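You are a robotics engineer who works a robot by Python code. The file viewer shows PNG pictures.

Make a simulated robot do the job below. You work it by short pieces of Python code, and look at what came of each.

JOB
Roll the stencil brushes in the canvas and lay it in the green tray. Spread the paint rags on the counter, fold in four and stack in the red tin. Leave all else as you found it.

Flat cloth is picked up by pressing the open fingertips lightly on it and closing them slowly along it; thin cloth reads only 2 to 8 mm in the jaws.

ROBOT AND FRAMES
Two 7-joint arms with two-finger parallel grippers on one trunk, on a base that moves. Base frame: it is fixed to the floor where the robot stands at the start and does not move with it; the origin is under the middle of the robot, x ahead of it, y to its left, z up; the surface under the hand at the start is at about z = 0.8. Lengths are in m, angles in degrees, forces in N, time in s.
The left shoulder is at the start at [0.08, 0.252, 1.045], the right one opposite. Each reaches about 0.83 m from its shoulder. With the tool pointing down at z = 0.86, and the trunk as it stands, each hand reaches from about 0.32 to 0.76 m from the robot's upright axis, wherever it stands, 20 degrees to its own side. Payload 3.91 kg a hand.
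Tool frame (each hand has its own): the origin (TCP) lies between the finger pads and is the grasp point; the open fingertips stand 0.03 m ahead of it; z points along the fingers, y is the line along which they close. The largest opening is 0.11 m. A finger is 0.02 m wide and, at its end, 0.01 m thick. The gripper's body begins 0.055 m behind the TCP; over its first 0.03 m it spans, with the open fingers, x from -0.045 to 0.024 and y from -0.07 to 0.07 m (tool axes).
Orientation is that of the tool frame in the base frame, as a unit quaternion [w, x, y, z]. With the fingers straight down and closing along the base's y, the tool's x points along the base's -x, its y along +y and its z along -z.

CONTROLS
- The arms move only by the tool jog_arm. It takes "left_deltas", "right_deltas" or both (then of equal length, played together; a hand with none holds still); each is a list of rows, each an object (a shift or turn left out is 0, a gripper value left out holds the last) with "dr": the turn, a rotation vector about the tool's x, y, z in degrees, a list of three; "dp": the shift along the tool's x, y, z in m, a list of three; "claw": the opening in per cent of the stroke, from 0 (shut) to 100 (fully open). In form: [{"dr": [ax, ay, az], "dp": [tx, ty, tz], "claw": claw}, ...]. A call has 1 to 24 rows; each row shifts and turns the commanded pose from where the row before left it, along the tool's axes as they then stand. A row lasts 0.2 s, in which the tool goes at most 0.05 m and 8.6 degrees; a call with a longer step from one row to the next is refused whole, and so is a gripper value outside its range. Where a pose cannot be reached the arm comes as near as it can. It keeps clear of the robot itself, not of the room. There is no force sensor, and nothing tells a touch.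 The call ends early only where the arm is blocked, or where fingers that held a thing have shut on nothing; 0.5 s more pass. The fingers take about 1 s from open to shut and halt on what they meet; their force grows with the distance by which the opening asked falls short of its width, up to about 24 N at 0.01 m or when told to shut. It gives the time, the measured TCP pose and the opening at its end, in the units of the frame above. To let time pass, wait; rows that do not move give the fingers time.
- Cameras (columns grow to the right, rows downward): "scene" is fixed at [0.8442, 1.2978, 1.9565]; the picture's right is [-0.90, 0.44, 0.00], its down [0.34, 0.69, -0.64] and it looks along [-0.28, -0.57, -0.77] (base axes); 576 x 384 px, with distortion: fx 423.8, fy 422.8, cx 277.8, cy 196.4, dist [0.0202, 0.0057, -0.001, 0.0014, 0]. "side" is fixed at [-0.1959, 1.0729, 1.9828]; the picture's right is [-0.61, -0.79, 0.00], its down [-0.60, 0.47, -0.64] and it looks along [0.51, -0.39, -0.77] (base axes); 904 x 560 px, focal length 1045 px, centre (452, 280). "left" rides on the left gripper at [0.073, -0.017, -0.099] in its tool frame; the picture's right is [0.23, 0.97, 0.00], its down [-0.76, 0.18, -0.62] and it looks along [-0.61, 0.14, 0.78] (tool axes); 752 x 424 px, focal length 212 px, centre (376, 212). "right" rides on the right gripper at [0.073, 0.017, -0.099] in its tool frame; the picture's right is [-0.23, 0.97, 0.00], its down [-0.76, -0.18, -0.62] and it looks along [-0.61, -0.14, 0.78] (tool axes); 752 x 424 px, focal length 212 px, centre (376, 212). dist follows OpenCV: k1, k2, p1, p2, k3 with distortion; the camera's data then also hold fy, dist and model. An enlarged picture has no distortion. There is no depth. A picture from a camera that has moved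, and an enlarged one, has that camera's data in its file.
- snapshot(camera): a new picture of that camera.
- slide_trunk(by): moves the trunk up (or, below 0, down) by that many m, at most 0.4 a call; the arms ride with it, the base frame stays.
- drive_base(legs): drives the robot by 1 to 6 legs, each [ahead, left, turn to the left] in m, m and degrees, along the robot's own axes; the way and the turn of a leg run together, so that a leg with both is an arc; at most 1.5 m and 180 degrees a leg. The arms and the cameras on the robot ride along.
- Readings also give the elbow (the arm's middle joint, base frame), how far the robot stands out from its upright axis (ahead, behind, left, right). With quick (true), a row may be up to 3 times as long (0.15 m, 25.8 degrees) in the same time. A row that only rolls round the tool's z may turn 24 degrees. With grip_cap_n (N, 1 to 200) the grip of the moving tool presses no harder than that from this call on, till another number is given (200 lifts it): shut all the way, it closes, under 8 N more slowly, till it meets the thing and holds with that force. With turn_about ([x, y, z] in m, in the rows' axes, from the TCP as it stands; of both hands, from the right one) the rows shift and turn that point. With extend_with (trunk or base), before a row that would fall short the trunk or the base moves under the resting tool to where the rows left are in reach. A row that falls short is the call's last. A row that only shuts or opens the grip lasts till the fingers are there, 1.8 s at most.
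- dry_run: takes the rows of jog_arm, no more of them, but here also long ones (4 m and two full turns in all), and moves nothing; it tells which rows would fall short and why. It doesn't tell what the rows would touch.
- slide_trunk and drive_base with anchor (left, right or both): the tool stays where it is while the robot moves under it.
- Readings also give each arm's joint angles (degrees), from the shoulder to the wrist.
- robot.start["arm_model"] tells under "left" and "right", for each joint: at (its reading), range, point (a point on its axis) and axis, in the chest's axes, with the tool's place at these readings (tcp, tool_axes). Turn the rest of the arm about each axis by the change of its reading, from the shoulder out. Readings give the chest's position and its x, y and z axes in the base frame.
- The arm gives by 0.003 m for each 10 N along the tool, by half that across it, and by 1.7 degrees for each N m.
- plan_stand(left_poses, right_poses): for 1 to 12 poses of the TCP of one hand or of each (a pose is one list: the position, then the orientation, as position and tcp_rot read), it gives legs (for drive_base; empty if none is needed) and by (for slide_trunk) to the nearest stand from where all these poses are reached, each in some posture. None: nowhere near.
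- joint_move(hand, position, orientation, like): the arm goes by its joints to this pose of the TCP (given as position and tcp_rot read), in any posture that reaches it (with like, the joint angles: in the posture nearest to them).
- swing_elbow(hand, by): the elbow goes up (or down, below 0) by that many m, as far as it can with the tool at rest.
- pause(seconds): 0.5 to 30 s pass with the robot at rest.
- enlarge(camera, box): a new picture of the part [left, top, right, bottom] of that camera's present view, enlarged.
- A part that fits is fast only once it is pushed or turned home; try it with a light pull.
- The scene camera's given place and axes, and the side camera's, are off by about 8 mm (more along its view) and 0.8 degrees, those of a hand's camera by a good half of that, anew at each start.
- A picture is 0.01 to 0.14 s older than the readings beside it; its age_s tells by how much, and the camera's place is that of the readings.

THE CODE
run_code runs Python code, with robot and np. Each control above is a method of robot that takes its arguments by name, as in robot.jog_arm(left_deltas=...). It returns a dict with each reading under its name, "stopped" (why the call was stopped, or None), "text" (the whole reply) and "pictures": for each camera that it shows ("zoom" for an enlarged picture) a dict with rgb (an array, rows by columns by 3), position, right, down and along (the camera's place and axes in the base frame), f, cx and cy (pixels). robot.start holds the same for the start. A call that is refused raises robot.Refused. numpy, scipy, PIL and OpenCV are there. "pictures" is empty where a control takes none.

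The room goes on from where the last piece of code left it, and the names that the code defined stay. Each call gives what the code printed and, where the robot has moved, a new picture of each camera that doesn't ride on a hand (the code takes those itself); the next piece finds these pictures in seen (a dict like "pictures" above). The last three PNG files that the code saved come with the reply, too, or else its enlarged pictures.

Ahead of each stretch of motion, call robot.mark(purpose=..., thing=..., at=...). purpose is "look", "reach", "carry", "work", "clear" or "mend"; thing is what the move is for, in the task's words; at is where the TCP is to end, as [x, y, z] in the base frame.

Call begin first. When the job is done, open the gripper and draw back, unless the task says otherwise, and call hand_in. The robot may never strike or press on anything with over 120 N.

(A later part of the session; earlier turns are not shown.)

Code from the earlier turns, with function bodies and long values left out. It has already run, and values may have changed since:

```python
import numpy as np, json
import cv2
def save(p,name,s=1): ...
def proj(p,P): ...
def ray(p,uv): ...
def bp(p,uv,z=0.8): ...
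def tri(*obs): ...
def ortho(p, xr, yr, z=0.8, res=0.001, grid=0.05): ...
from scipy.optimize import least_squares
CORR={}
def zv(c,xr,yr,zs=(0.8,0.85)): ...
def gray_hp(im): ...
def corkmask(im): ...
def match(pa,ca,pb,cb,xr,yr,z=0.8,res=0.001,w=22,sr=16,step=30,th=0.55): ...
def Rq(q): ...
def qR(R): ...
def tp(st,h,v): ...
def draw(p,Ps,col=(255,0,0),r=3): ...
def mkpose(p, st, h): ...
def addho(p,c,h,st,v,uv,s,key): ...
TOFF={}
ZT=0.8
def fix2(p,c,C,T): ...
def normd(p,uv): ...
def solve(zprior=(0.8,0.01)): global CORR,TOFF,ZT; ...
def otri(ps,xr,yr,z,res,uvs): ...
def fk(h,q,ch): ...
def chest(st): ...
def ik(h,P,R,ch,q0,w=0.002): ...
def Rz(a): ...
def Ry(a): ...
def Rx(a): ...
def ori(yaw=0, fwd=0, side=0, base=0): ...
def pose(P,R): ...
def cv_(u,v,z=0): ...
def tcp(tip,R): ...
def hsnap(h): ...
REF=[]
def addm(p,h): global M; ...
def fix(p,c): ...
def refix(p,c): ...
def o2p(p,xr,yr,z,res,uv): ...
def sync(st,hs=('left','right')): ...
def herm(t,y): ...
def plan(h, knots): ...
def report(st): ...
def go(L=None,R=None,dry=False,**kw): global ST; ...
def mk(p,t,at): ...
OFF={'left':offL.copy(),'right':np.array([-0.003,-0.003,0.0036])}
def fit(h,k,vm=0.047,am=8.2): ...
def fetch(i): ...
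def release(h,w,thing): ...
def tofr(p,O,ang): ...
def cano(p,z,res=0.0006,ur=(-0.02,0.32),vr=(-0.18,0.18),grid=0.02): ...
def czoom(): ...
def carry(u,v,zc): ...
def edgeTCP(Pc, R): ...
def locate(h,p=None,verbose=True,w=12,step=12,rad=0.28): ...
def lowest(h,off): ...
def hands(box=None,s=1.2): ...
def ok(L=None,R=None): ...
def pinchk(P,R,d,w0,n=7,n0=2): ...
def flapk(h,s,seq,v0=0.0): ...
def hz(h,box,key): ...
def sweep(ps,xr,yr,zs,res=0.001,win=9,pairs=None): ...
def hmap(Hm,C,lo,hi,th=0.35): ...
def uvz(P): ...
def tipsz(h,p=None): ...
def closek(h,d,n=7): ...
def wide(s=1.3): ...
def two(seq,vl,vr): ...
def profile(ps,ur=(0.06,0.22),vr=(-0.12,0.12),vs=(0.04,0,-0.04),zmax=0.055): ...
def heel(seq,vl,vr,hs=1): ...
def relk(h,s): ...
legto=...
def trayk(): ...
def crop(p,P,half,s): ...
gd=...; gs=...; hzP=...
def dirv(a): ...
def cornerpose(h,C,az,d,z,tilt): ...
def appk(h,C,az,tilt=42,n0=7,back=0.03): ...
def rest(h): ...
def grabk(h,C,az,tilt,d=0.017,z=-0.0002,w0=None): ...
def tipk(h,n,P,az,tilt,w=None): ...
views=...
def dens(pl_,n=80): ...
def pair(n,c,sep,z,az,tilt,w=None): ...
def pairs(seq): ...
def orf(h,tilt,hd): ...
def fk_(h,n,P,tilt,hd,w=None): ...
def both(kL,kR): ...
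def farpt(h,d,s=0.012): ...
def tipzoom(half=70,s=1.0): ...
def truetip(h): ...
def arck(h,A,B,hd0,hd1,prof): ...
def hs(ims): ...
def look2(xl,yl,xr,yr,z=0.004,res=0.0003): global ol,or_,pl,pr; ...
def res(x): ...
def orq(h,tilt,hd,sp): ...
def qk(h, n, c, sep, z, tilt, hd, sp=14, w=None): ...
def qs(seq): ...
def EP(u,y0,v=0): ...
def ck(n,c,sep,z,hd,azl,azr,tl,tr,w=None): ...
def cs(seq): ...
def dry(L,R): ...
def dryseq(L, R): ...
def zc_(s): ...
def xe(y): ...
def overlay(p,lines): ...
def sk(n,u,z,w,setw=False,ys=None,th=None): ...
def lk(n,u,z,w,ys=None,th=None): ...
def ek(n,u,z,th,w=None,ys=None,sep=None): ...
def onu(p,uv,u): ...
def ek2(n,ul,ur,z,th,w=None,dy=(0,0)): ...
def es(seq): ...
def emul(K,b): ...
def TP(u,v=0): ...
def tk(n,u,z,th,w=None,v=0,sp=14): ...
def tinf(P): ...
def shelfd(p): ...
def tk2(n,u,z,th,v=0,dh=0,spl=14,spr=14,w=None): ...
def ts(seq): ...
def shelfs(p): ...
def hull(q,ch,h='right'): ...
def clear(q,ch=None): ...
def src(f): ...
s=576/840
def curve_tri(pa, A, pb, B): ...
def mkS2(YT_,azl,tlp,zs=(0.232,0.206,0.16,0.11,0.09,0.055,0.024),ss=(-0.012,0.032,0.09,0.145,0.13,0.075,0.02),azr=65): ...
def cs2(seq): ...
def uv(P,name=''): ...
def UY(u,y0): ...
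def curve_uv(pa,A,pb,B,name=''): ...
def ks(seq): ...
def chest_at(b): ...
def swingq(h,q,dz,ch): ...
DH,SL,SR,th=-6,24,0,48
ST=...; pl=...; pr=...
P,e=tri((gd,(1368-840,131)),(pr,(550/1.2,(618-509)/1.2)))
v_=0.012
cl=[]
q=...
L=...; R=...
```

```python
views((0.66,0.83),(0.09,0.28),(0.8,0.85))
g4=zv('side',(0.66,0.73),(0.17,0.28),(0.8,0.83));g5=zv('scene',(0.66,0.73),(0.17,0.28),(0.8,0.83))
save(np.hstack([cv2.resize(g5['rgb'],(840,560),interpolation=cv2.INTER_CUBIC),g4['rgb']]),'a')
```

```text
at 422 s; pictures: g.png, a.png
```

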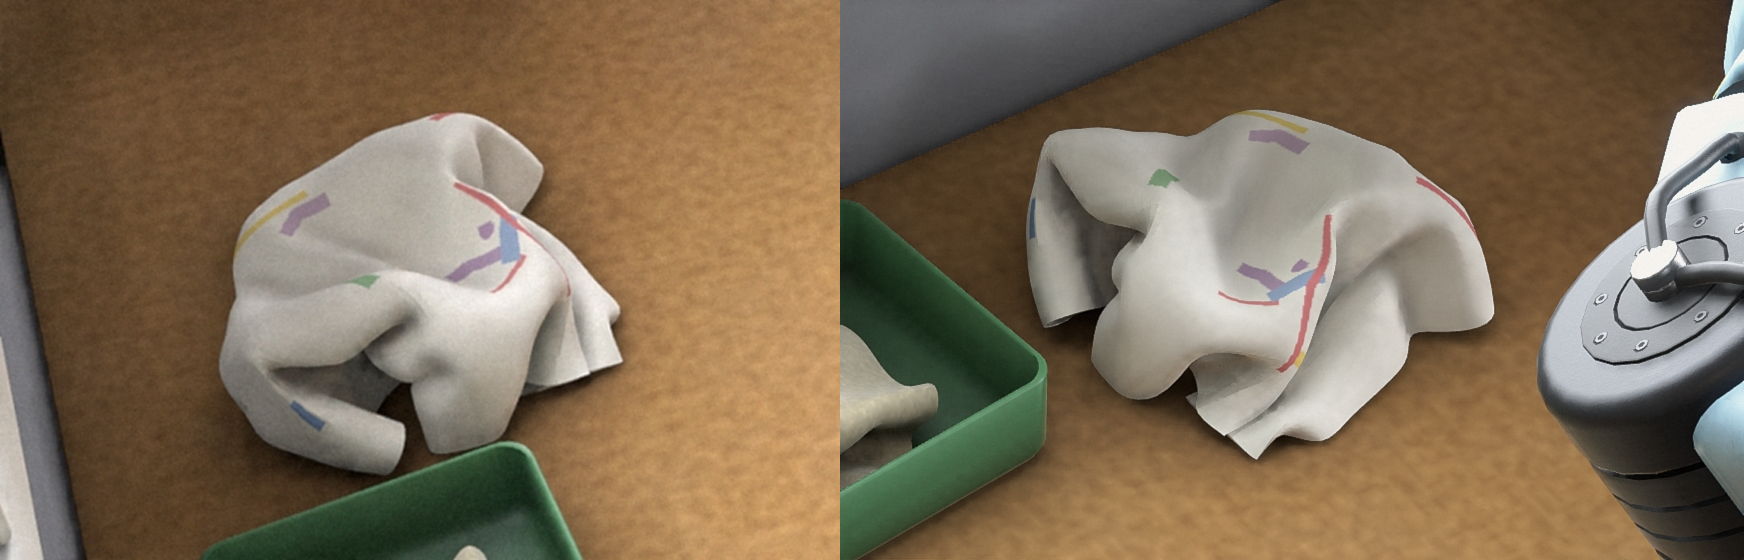

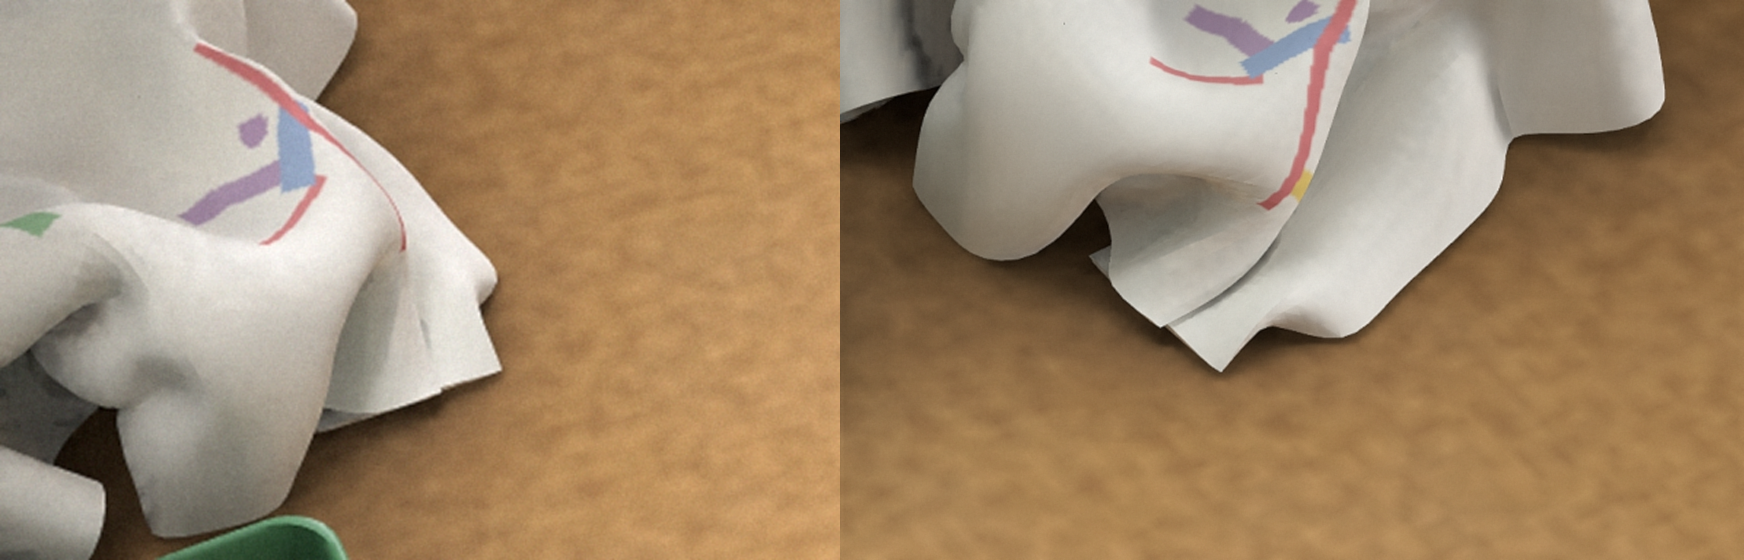

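```python
for n,a,b in(('P1',(501,371),(1221,372)),('P2',(440,391),(1162,327)),('P3',(315,432),(1090,257)),('h2a',(478,305),(1268,326)),('h2b',(497,280),(1345,337)),('h2c',(320,100),(1505,165))):
    P,e=tri((g5,(a[0]*s,a[1]*s)),(g4,(b[0]-840,b[1])));print(n,np.round(P-[0,0,ZT],4),e)
for n,a,b in(('top',(400,275),(1195,200)),('lobeR',(542,168),(1490,322)),('lobeL',(430,452),(1095,365)),('lobeFL',(392,474),(1045,326))):
    P,e=tri((gs,(a[0]*s,a[1]*s)),(gd,(b[0]-840,b[1])));print(n,np.round(P-[0,0,ZT],4),e)
```

```text
P1 [0.6747 0.2552 0.0018] [0.0, 0.0]
P2 [0.6884 0.2584 0.0054] [0.0001, 0.0001]
P3 [0.715  0.254  0.0013] [0.0001, 0.0001]
h2a [0.674  0.2435 0.0091] [0.0012, 0.0012]
h2b [0.6671 0.2301 0.0018] [0.0, 0.0]
h2c [0.6846 0.1707 0.0043] [0.0041, 0.0041]
top [0.7433 0.2298 0.0613] [0.0017, 0.0017]
lobeR [0.6708 0.146  0.0072] [0.0009, 0.0009]
lobeL [ 0.7535  0.2643 -0.003 ] [0.0016, 0.0016]
lobeFL [0.7705 0.2757 0.0081] [0.0005, 0.0005]
at 422 s; pictures: none, as the robot has not moved
```

```python
P1=np.array([0.6747,0.2552]);WB=(0.052,0.165,-5.4)
OFF['left']=np.array([-0.003,0.001,-0.002]);OFF['right']=np.array([0.001,0.001,0.006])
G1=np.array([0.6765,0.2405]);A1=-24
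def seqW():
    L=[tipk('left',5,(0.61,0.16,0.11),-75,28,0.026),tipk('left',4,(0.625,0.245,0.06),-38,40),(3,)+cornerpose('left',G1,A1,-0.022,0.018,45)+(None,)]
    R=[tipk('right',5,(0.565,0.0,0.125),62,25,0.03),tipk('right',4,(0.555,0.025,0.11),52,27),tipk('right',3,(0.555,0.035,0.10),48,28)]
    return L,R
mk('reach','paint rags',cornerpose('left',G1,A1,0,0,45)[0])
st=robot.drive_base(legs=[legto(*WB)]);ST=st;sync(st);print(st['robot x, y, heading'],st['stopped'],truetip('left'),truetip('right'),clear(st['right_joint angles']))
L,R=both(*seqW());print([k[0] for k in L],[clear(ik('right',k[1],k[2],chest(ST),ST['right_joint angles'])[0]) for k in R])
if dry(L,R):
    go(L=L,R=R)
    pl,ol=locate('left');pr,or_=locate('right');hands()
    zl=hzP('left',pl,(0.685,0.24,ZT+0.005),70);zr=hzP('right',pr,(0.73,0.15,ZT+0.02),90);save(hs([zl['rgb'],zr['rgb']]),'a',1.2)
```

```text
[0.0514, 0.1671, -5.3] None [0.60918243 0.06956312 0.92659086] [ 0.59281598 -0.01816106  0.92661863] [0.151 0.183]
[6, 6, 3] [array([0.104, 0.167]), array([0.139, 0.214]), array([0.153, 0.235])]
15 every row is in reach
left [0.6463 0.2543 0.8497] off mm [-0.2  0.1  0.2] deg [ 0.1 -0.1  0.2] w 0.0268 [41.8, 21.0, -41.6, 84.8, 19.0, -52.9, 22.0]
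right [0.5442 0.0231 0.9218] off mm [-0.4 -0.4  0.1] deg [ 0.1 -0.1  0.3] w 0.0286 [45.9, 19.3, -36.5, 97.6, 43.0, -85.4, -12.0]
left n 523 tip offset mm [-5.1  0.2 -0.7] rot [ 0.51 -0.38 -1.09] sd [0.1 0.1 0.1] rms 0.12
right n 702 tip offset mm [0.7 0.5 6.6] rot [-0.05  0.07 -0.09] sd [0.1 0.1 0.1] rms 0.14
at 427 s; pictures: scene, side, hands.png, a.png
```

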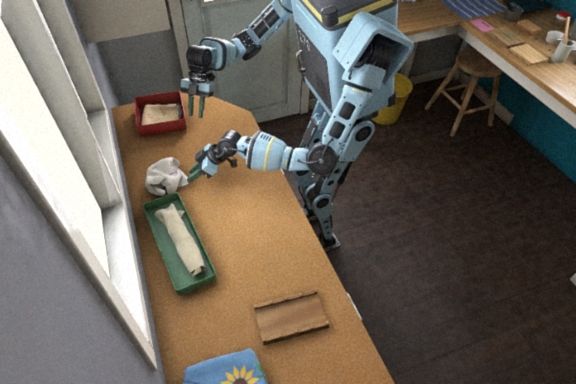

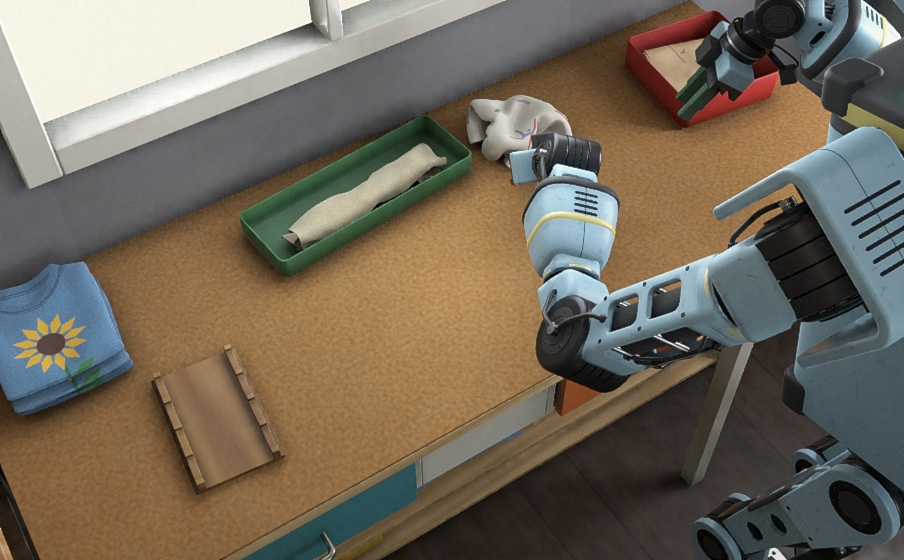

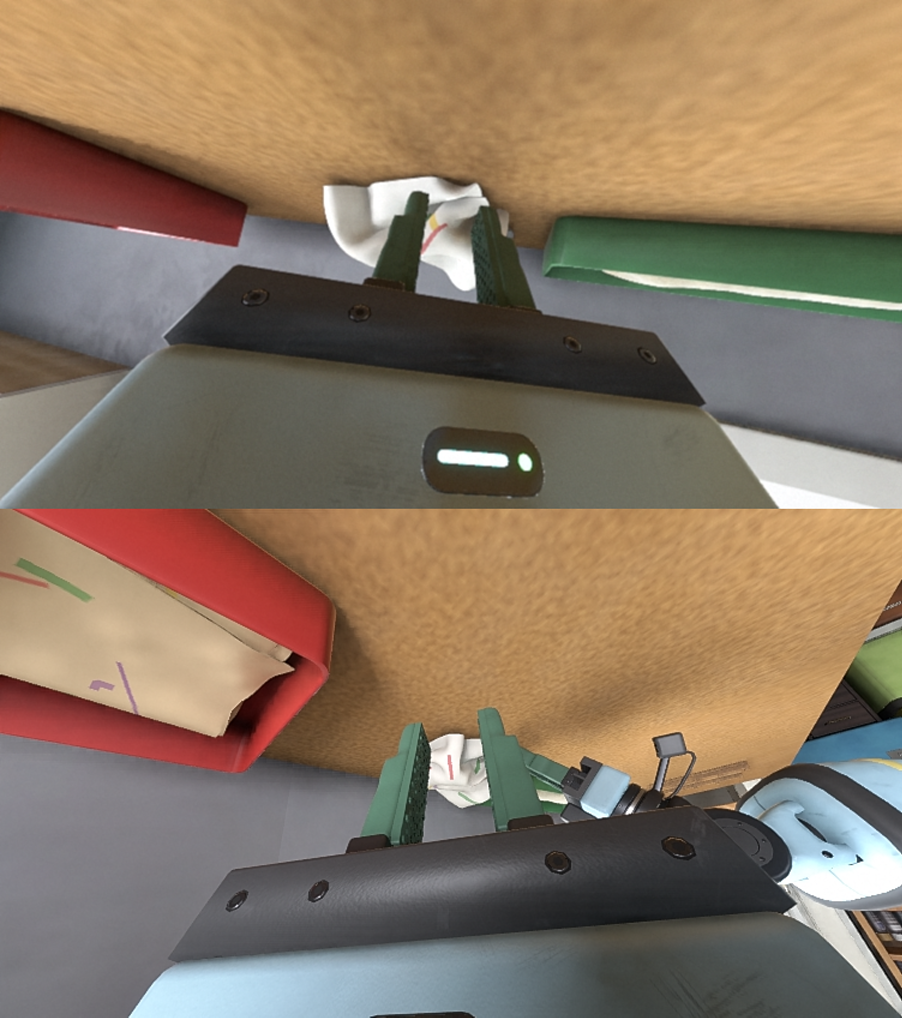

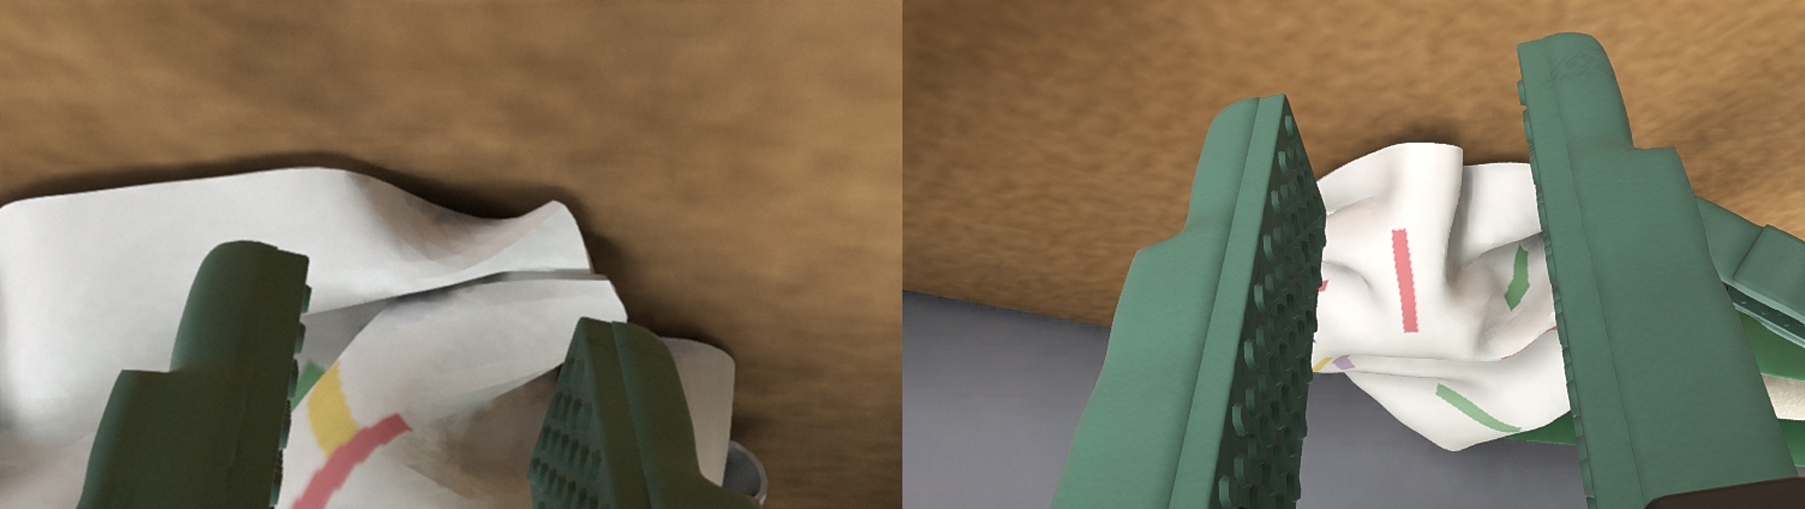

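```python
zl2=hzP('left',pl,(0.69,0.245,ZT+0.01),34);save(zl2['rgb'],'a',2)
g6=zv('scene',(0.67,0.73),(0.22,0.27),(0.8,0.83));save(g6['rgb'],'b',2)
save(np.clip((g4['rgb'][100:420,180:560].astype(float)-110)*2.6,0,255).astype(np.uint8),'c',3)
```

```text
at 427 s; pictures: a.png, b.png, c.png
```

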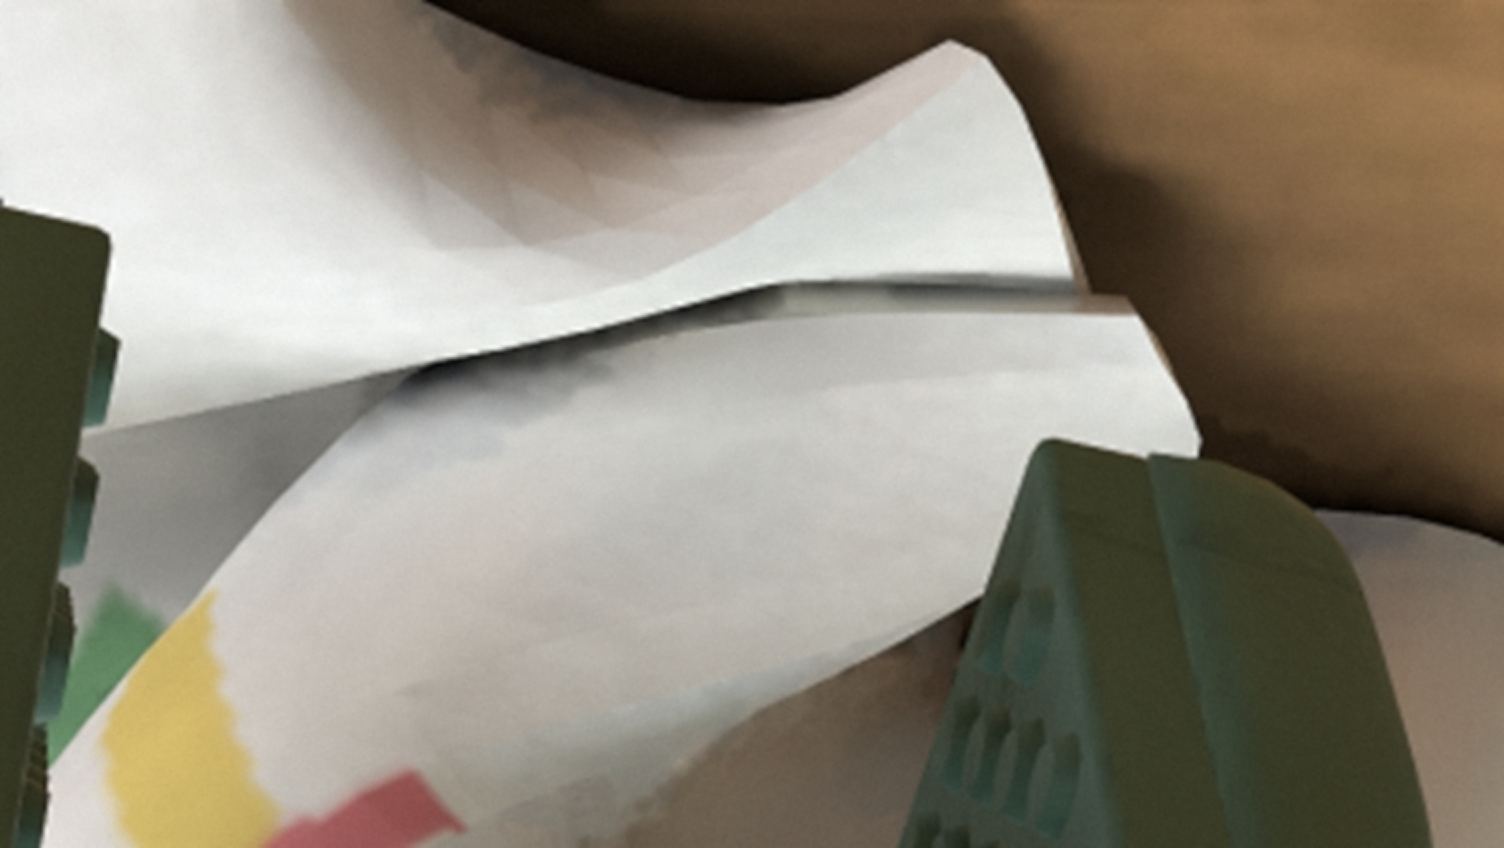

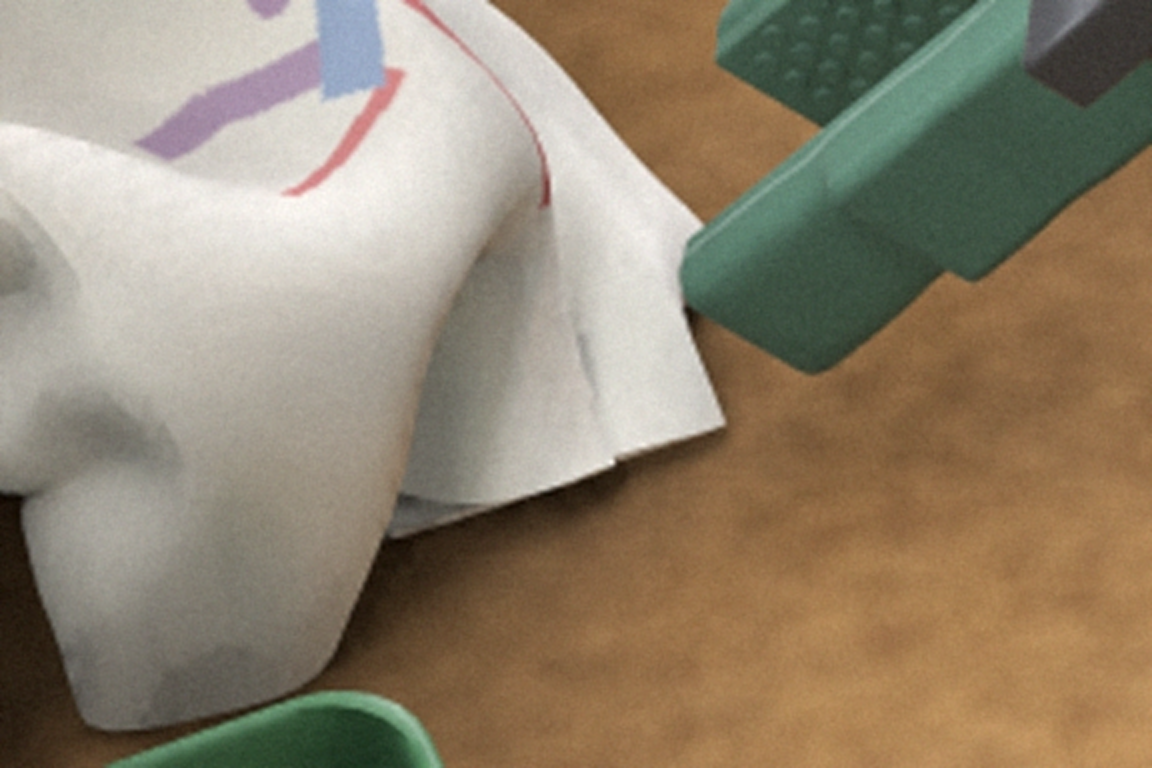

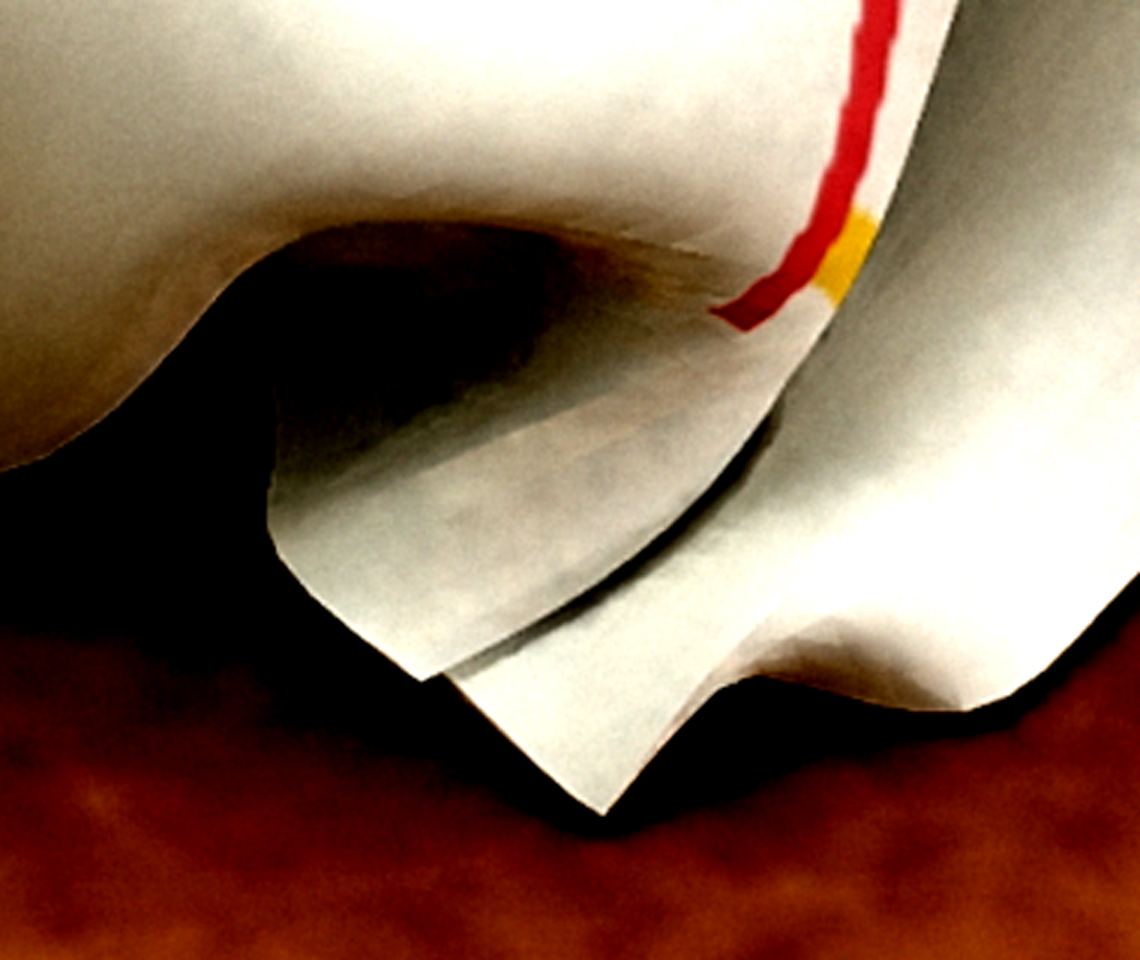

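```python
c2=lambda pts:[(180+x/3,100+y/3) for x,y in pts]
ha_d=c2([(425,680),(520,635),(600,583),(700,495),(760,425),(790,372),(830,322)])
ha_l=np.array([(1135,312),(1000,313),(850,313),(700,328),(560,350),(420,378),(340,435),(215,590),(120,680)])/2
curve_tri(g4,ha_d,zl2,ha_l)
print('hem b')
hb_d=c2([(425,680),(370,640),(315,597),(278,555),(267,520),(272,470),(275,400)])
hb_s=np.array([(615,463),(540,489),(490,502),(440,501),(400,494),(380,480)])/2
curve_tri(g6,[tuple(x) for x in hb_s[:-1]],g4,hb_d)
print('red end',tri((g4,c2([(745,330)])[0]),(zl2,(465/2,830/2))),tri((g4,c2([(745,330)])[0]),(g6,(547/2,207/2))))
print('P1',tri((g4,c2([(603,815)])[0]),(zl2,(965/2,45/2))))
print('P1 edge at P2',tri((g4,c2([(445,680)])[0]),(zl2,(1075/2,275/2))))
print('hump',tri((g4,c2([(745,678)])[0]),(zl2,(740/2,103/2))))
```

```text
(321.66666666666663, 326.66666666666663) [565. 156.] [0.6885 0.2585 0.0054] 0.0
(353.33333333333337, 311.66666666666663) [469. 156.] [0.6871 0.2518 0.0063] 0.0
(380.0, 294.33333333333337) [378. 161.] [0.687  0.2452 0.0071] 0.0
(413.33333333333337, 265.0) [258. 179.] [0.688  0.2359 0.0086] 0.0
(433.33333333333337, 241.66666666666666) [184. 208.] [0.6888 0.2302 0.0108] 0.0
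(443.3333333333333, 224.0) [146. 247.] [0.6889 0.2277 0.014 ] 0.0
(456.6666666666667, 207.33333333333331) [110. 292.] [0.6877 0.2258 0.0181] 0.0002
hem b
(np.float64(307.5), np.float64(231.5)) [320. 326.] [0.6883 0.259  0.0061] 0.0
(np.float64(270.0), np.float64(244.5)) [282. 296.] [0.6975 0.2609 0.0082] 0.0
(np.float64(245.0), np.float64(251.0)) [272. 282.] [0.7031 0.2589 0.0066] 0.0
(np.float64(220.0), np.float64(250.5)) [270. 264.] [0.708  0.2551 0.0054] 0.0
(np.float64(200.0), np.float64(247.0)) [271. 247.] [0.7117 0.2516 0.005 ] 0.0
red end (array([0.68287513, 0.23814594, 0.82923242]), [0.0004, 0.0004]) (array([0.68538533, 0.23536101, 0.82607916]), [0.0, 0.0])
P1 (array([0.67532954, 0.25435319, 0.80230277]), [0.0002, 0.0002])
P1 edge at P2 (array([0.68889941, 0.25634132, 0.80507032]), [0.0001, 0.0001])
hump (array([0.6750551 , 0.2448995 , 0.80625702]), [0.0023, 0.0023])
at 427 s; pictures: none, as the robot has not moved
```

```python
OFF['left']=np.array([-0.004,0.0015,-0.0015])
A1=-80;nL=dirv(A1+90)[:2];Rr_=np.array([0.6845,0.2465]);W0=0.022;Cc=Rr_+W0/2*nL
print('tray rim',tri((gs,(513*s,443*s)),(gd,(1044-840,362))))
L=fit('left',[tipk('left',4,(0.672,0.268,0.034),-55,42,W0),(4,)+cornerpose('left',Cc,A1,-0.018,0.02,40)+(None,)])
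if ok(L):
    mk('reach','paint rags',cornerpose('left',Cc,A1,0,0.001,40)[0]);go(L=L)
    pl,ol=locate('left');print(lowest('left',ol));zl=hzP('left',pl,(0.695,0.245,ZT+0.008),50);save(zl['rgb'],'a',1.5);views((0.66,0.76),(0.21,0.34),(0.8,0.87))
```

```text
tray rim (array([0.72873992, 0.31063897, 0.84261403]), [0.0007, 0.0007])
left [0.6943 0.2767 0.8522] off mm [0.1 0.6 0.1] deg [ 0.2  0.  -0.1] w 0.022 [68.0, 15.4, -47.6, 33.6, 86.3, -65.1, -77.4]
right [0.5447 0.0237 0.9219] off mm [0.1 0.2 0.2] deg [ 0.1 -0.1  0.3] w 0.0286 [46.0, 19.2, -36.6, 97.5, 43.0, -85.4, -12.0]
few matches 4
Traceback (most recent call last):
  File "code223", line 8, in <module>
    pl,ol=locate('left');print(lowest('left',ol));zl=hzP('left',pl,(0.695,0.245,ZT+0.008),50);save(zl['rgb'],'a',1.5);views((0.66,0.76),(0.21,0.34),(0.8,0.87))
                               ~~~~~~^^^^^^^^^^^
  File "code28", line 26, in lowest
    return [round(float(min(tp(ST,h,(a,s*(w+b),0.03))[2] for a in(0.01,-0.01) for b in(0,0.008))+off[2]-ZT)*1000,1) for s in(-1,1)]
                                                                                                 ~~~^^^
TypeError: 'NoneType' object is not subscriptable
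at 430 s; pictures: scene, side
```

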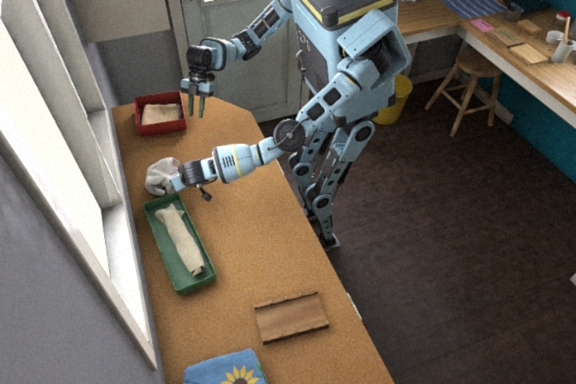

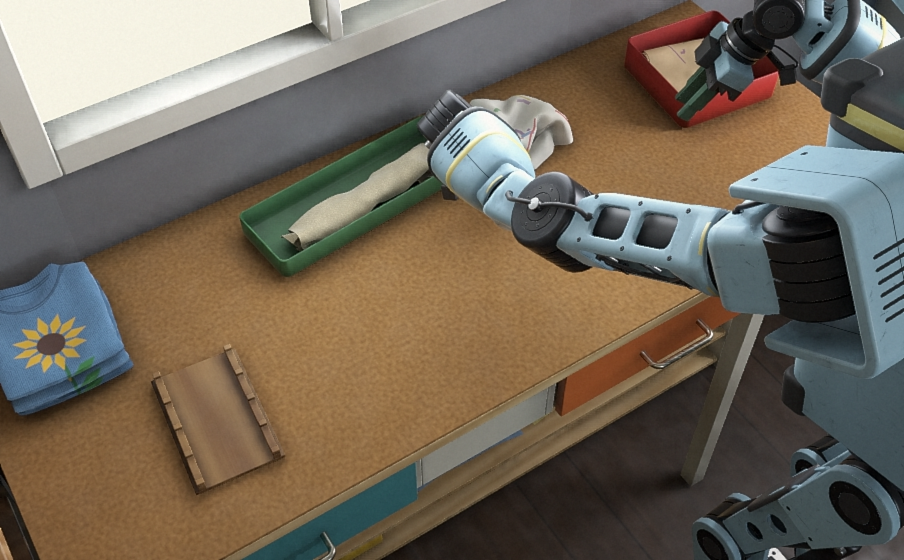

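```python
print([(a,b) for a,b,c in REF])
pl,ol=locate('left',w=16,step=8,rad=0.35)
hands()
zl=hzP('left',pl,(0.695,0.245,ZT+0.008),60);zr=hzP('right',pr,(0.69,0.26,ZT+0.02),40);save(hs([zl['rgb'],zr['rgb']]),'a',1.2);views((0.66,0.76),(0.21,0.34),(0.8,0.87))
```

```text
[((0.3, 0.65), (-0.3, 0.1)), ((0.6, 0.9), (-0.3, 0.15)), ((0.3, 0.75), (0.05, 0.42)), ((0.35, 0.7), (0.62, 1.1)), ((0.65, 0.95), (0.6, 0.95)), ((0.33, 0.75), (0.3, 0.76)), ((0.4, 0.56), (0.5, 0.66)), ((0.54, 0.69), (0.31, 0.52)), ((0.52, 0.63), (0.11, 0.3))]
few matches 1
at 430 s; pictures: hands.png, a.png, g.png
```

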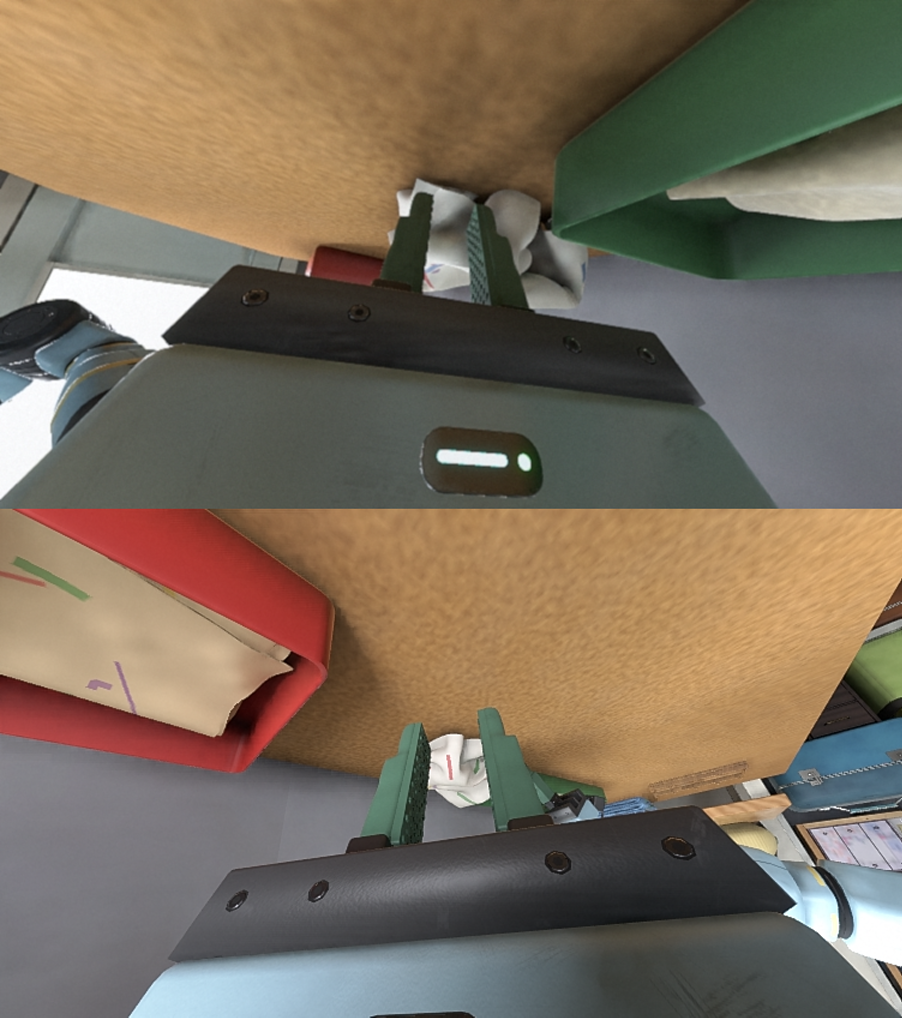

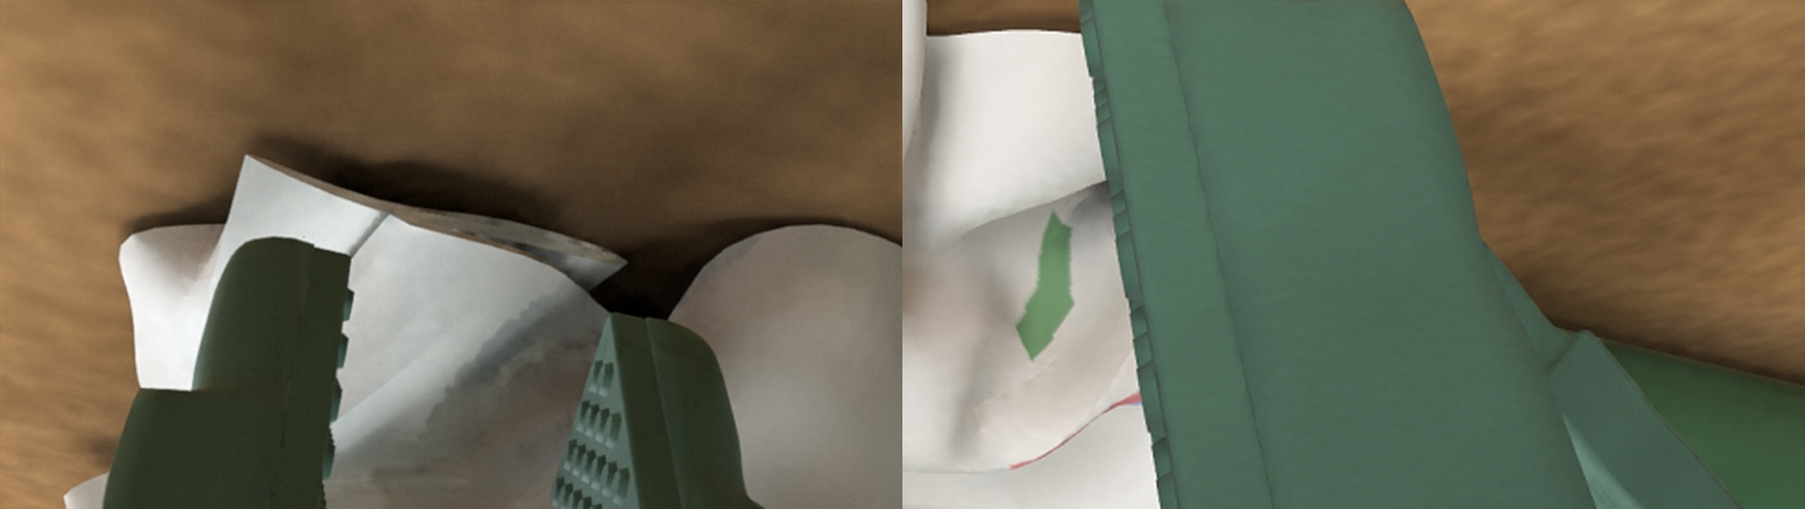

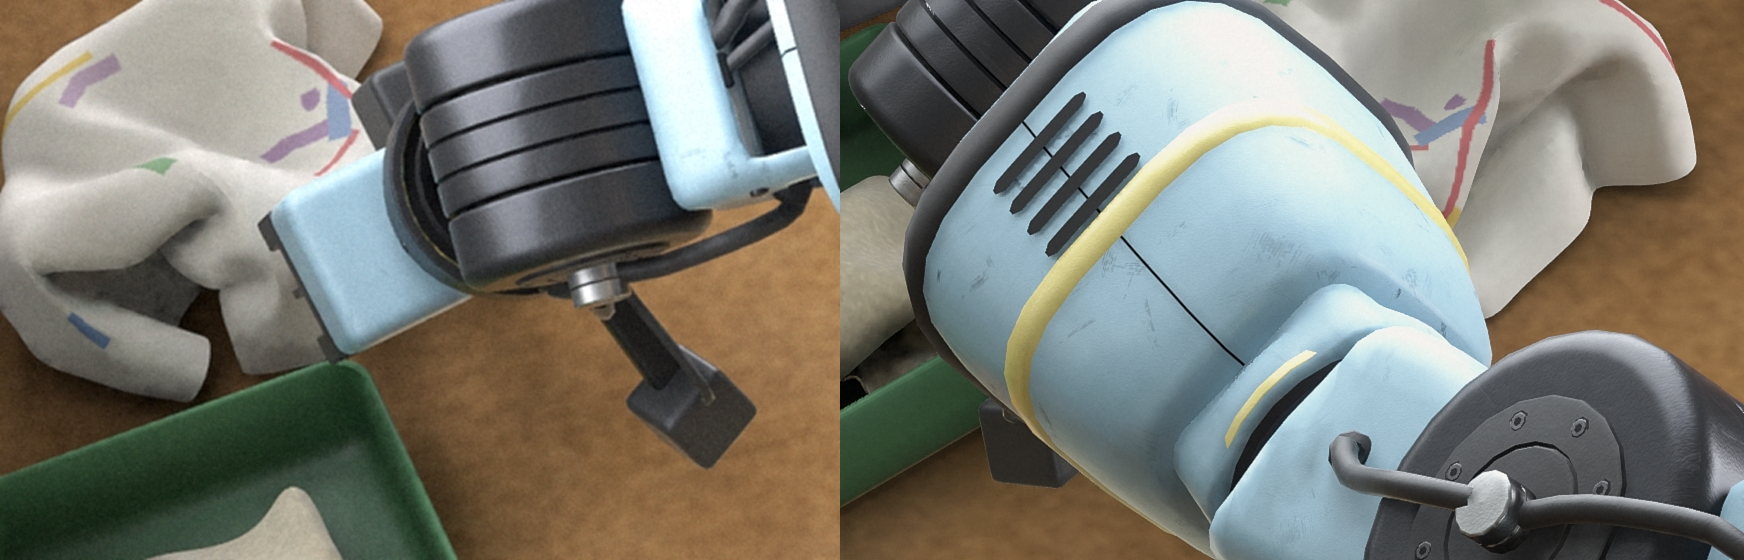

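```python
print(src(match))
g7=zv('scene',(0.58,0.73),(0.27,0.40),(0.8,0.81))
REF0=list(REF)
REF[:]=[((0.58,0.73),(0.27,0.40),g7),((0.6,0.72),(0.15,0.31),g5),((0.62,0.74),(0.2,0.3),g6)]+REF0
pl,ol=locate('left',w=12,step=6)
zl=hzP('left',pl,(0.695,0.245,ZT+0.008),60)
for n,P,px in(('P1',(0.675,0.2548,0.0015),(247,155)),('P2',(0.6885,0.2586,0.0055),(392,214)),('P3',(0.715,0.254,0.0013),(627,262))):
    print(n,proj(zl,np.array(P)+[0,0,ZT])*1.2,px,np.round(bp(zl,np.array(px)/1.2,ZT+P[2])[:2]-P[:2],4))
save(hs([ortho(pl,(0.58,0.74),(0.24,0.40),ZT,0.0003,0.02),ortho(g7,(0.58,0.74),(0.24,0.40),ZT,0.0003,0.02)]),'o')
```

```text
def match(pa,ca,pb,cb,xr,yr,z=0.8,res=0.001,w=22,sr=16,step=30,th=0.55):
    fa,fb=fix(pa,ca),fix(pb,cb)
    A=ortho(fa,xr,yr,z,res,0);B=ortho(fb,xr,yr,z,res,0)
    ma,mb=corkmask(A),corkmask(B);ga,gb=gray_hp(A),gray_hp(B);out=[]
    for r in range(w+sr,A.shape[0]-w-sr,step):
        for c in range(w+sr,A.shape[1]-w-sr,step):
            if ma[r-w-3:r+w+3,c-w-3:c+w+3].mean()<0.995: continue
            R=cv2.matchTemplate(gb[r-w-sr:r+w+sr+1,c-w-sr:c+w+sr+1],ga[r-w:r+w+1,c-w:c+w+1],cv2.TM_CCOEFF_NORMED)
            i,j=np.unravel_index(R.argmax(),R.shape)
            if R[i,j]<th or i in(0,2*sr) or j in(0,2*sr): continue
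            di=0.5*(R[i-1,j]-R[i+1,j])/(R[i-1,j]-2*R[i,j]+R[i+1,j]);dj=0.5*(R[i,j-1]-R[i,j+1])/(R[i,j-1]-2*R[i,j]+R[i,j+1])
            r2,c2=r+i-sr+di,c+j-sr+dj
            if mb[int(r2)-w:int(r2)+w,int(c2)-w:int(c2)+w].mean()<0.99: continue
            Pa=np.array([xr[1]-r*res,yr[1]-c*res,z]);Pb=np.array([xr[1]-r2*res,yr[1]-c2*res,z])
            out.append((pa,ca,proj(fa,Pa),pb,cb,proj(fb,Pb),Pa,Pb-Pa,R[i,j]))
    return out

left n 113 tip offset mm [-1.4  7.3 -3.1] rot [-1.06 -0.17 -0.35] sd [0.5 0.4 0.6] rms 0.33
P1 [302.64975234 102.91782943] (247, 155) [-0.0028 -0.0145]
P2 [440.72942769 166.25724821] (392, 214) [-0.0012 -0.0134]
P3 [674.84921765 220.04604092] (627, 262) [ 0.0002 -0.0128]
at 430 s; pictures: o.png
```

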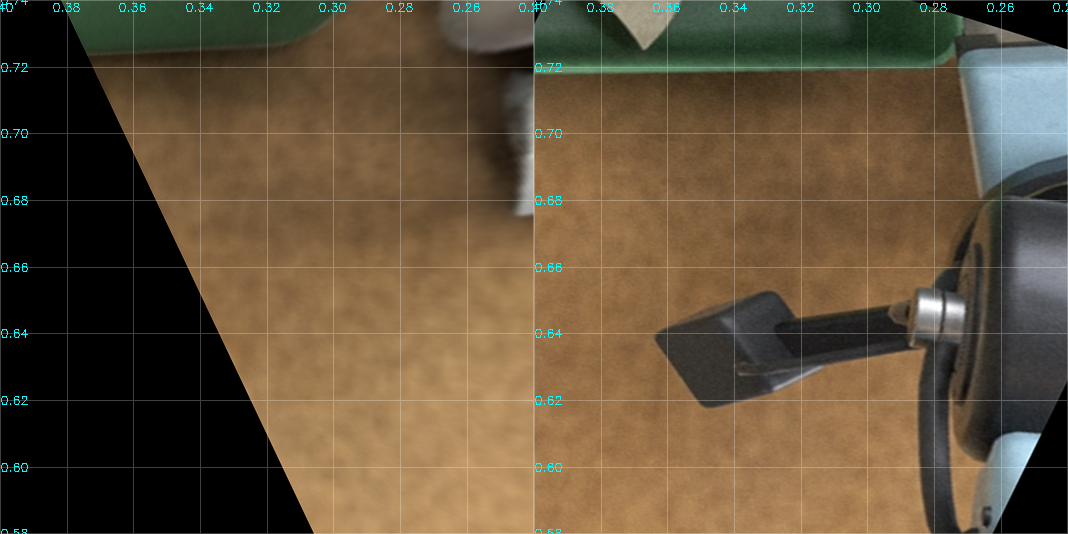

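```python
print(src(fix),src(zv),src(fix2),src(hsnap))
g4n=zv('side',(0.66,0.73),(0.17,0.28),(0.8,0.83))
save(hs([g4['rgb'][:,200:],g4n['rgb'][:,200:]]),'a')
```

```text
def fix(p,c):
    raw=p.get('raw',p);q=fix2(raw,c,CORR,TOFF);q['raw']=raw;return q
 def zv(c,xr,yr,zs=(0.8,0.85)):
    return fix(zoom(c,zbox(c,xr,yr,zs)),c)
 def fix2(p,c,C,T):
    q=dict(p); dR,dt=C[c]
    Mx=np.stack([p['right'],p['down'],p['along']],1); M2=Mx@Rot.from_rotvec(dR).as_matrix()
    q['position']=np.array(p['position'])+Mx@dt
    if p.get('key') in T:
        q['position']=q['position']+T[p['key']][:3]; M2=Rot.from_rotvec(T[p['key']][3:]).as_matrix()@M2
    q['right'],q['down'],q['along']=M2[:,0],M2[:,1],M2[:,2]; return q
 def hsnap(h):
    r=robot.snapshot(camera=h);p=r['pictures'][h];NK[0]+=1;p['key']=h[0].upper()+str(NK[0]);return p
at 430 s; pictures: a.png
```

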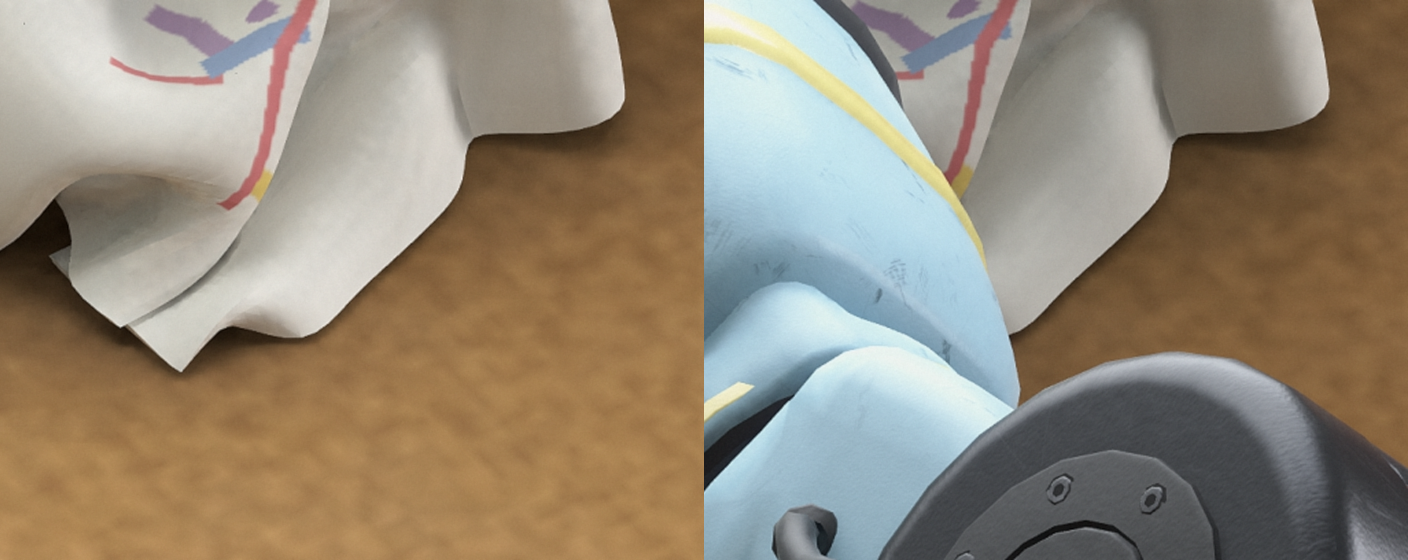

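```python
pts=[((0.675,0.2548,0.0015),(247,155)),((0.6885,0.2586,0.0055),(392,214)),((0.715,0.254,0.0013),(627,262))]
key=pl['key'];zraw=zl['raw'];praw=pl['raw']
xr_,yr_=(0.60,0.715),(0.275,0.345)
refs=[g7,g5,REF0[2][2],REF0[7][2]]
As=[ortho(fix(g,'scene'),xr_,yr_,ZT,0.001,0) for g in refs];mA=[corkmask(a) for a in As];gA=[gray_hp(a) for a in As]
def resid_pts(x):
    q=fix2(zraw,'left',CORR,{key:x});return np.concatenate([(proj(q,np.array(P)+[0,0,ZT])*1.2-px) for P,px in pts])
def ncc(x):
    q=fix2(praw,'left',CORR,{key:x});B=ortho(q,xr_,yr_,ZT,0.001,0);mb=corkmask(B);gb=gray_hp(B);out=[]
    for ga,ma in zip(gA,mA):
        m=cv2.erode(((ma>0.5)&(mb>0.5)).astype(np.uint8),np.ones((9,9)))>0
        out.append(np.corrcoef(ga[m],gb[m])[0,1] if m.sum()>300 else 0)
    return np.round(out,2)
best=[]
for dz in np.arange(-0.008,0.0061,0.002):
  for rx in(-1,-0.5,0,0.5,1):
    f=lambda v:np.r_[resid_pts(np.r_[v[0],v[1],dz,np.radians(rx),v[2],v[3]])/3,(np.degrees(v[2:])-[-0.5,-0.7])/0.4]
    r=least_squares(f,[0,0,0,0],x_scale=0.003);x=np.r_[r.x[:2],dz,np.radians(rx),r.x[2:]]
    best.append((max(ncc(x)),dz,rx,np.round(x[:3]*1000,1),np.round(np.degrees(x[3:]),2),round(r.cost,1),ncc(x)))
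for b in sorted(best,key=lambda b:-b[0])[:8]: print(b)
```

```text
(np.float64(0.39), np.float64(-0.004), -1, array([ 2.8, 24.7, -4. ]), array([-1.  ,  0.17, -1.19]), np.float64(36.5), array([0.39, 0.04, 0.16, 0.19]))
(np.float64(0.39), np.float64(0.0), 0, array([ 2.7, 25.8,  0. ]), array([ 0.  ,  0.26, -1.26]), np.float64(48.2), array([0.39, 0.04, 0.17, 0.19]))
(np.float64(0.39), np.float64(0.0), 0.5, array([ 2.8, 22.6,  0. ]), array([ 0.5 ,  0.13, -1.2 ]), np.float64(35.9), array([0.39, 0.02, 0.2 , 0.22]))
(np.float64(0.39), np.float64(0.002), 0.5, array([ 2.6, 26.3,  2. ]), array([ 0.5 ,  0.3 , -1.29]), np.float64(54.4), array([0.39, 0.05, 0.17, 0.19]))
(np.float64(0.39), np.float64(0.002), 1, array([ 2.7, 23.2,  2. ]), array([ 1.  ,  0.18, -1.24]), np.float64(41.6), array([0.39, 0.03, 0.2 , 0.22]))
(np.float64(0.38), np.float64(-0.002), -0.5, array([ 2.8, 25.3, -2. ]), array([-0.5 ,  0.22, -1.22]), np.float64(42.2), array([0.38, 0.04, 0.16, 0.19]))
(np.float64(0.38), np.float64(-0.002), 0, array([ 2.9, 22. , -2. ]), array([ 0.  ,  0.08, -1.16]), np.float64(30.5), array([0.38, 0.02, 0.2 , 0.22]))
(np.float64(0.38), np.float64(0.004), 1, array([ 2.5, 26.8,  4. ]), array([ 1.  ,  0.34, -1.32]), np.float64(60.8), array([0.38, 0.06, 0.16, 0.17]))
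at 430 s; pictures: none, as the robot has not moved
```

```python
im=cv2.resize(zl['rgb'],None,fx=2,fy=2,interpolation=cv2.INTER_CUBIC)
for P,px in pts:
    q=proj(zl,np.array(P)+[0,0,ZT])*2;cv2.circle(im,(int(q[0]),int(q[1])),5,(255,0,0),1);print(q)
save(im,'a');print(ncc(TOFF[key]),np.round(TOFF[key][:3]*1000,1),np.degrees(TOFF[key][3:]))
```

```text
[504.4162539  171.52971572]
[734.54904615 277.09541368]
[1124.74869608  366.74340153]
[0.5  0.4  0.47 0.5 ] [-0.7  8.5 -5.7] [-1.05821453 -0.16896303 -0.34853275]
at 430 s; pictures: a.png
```

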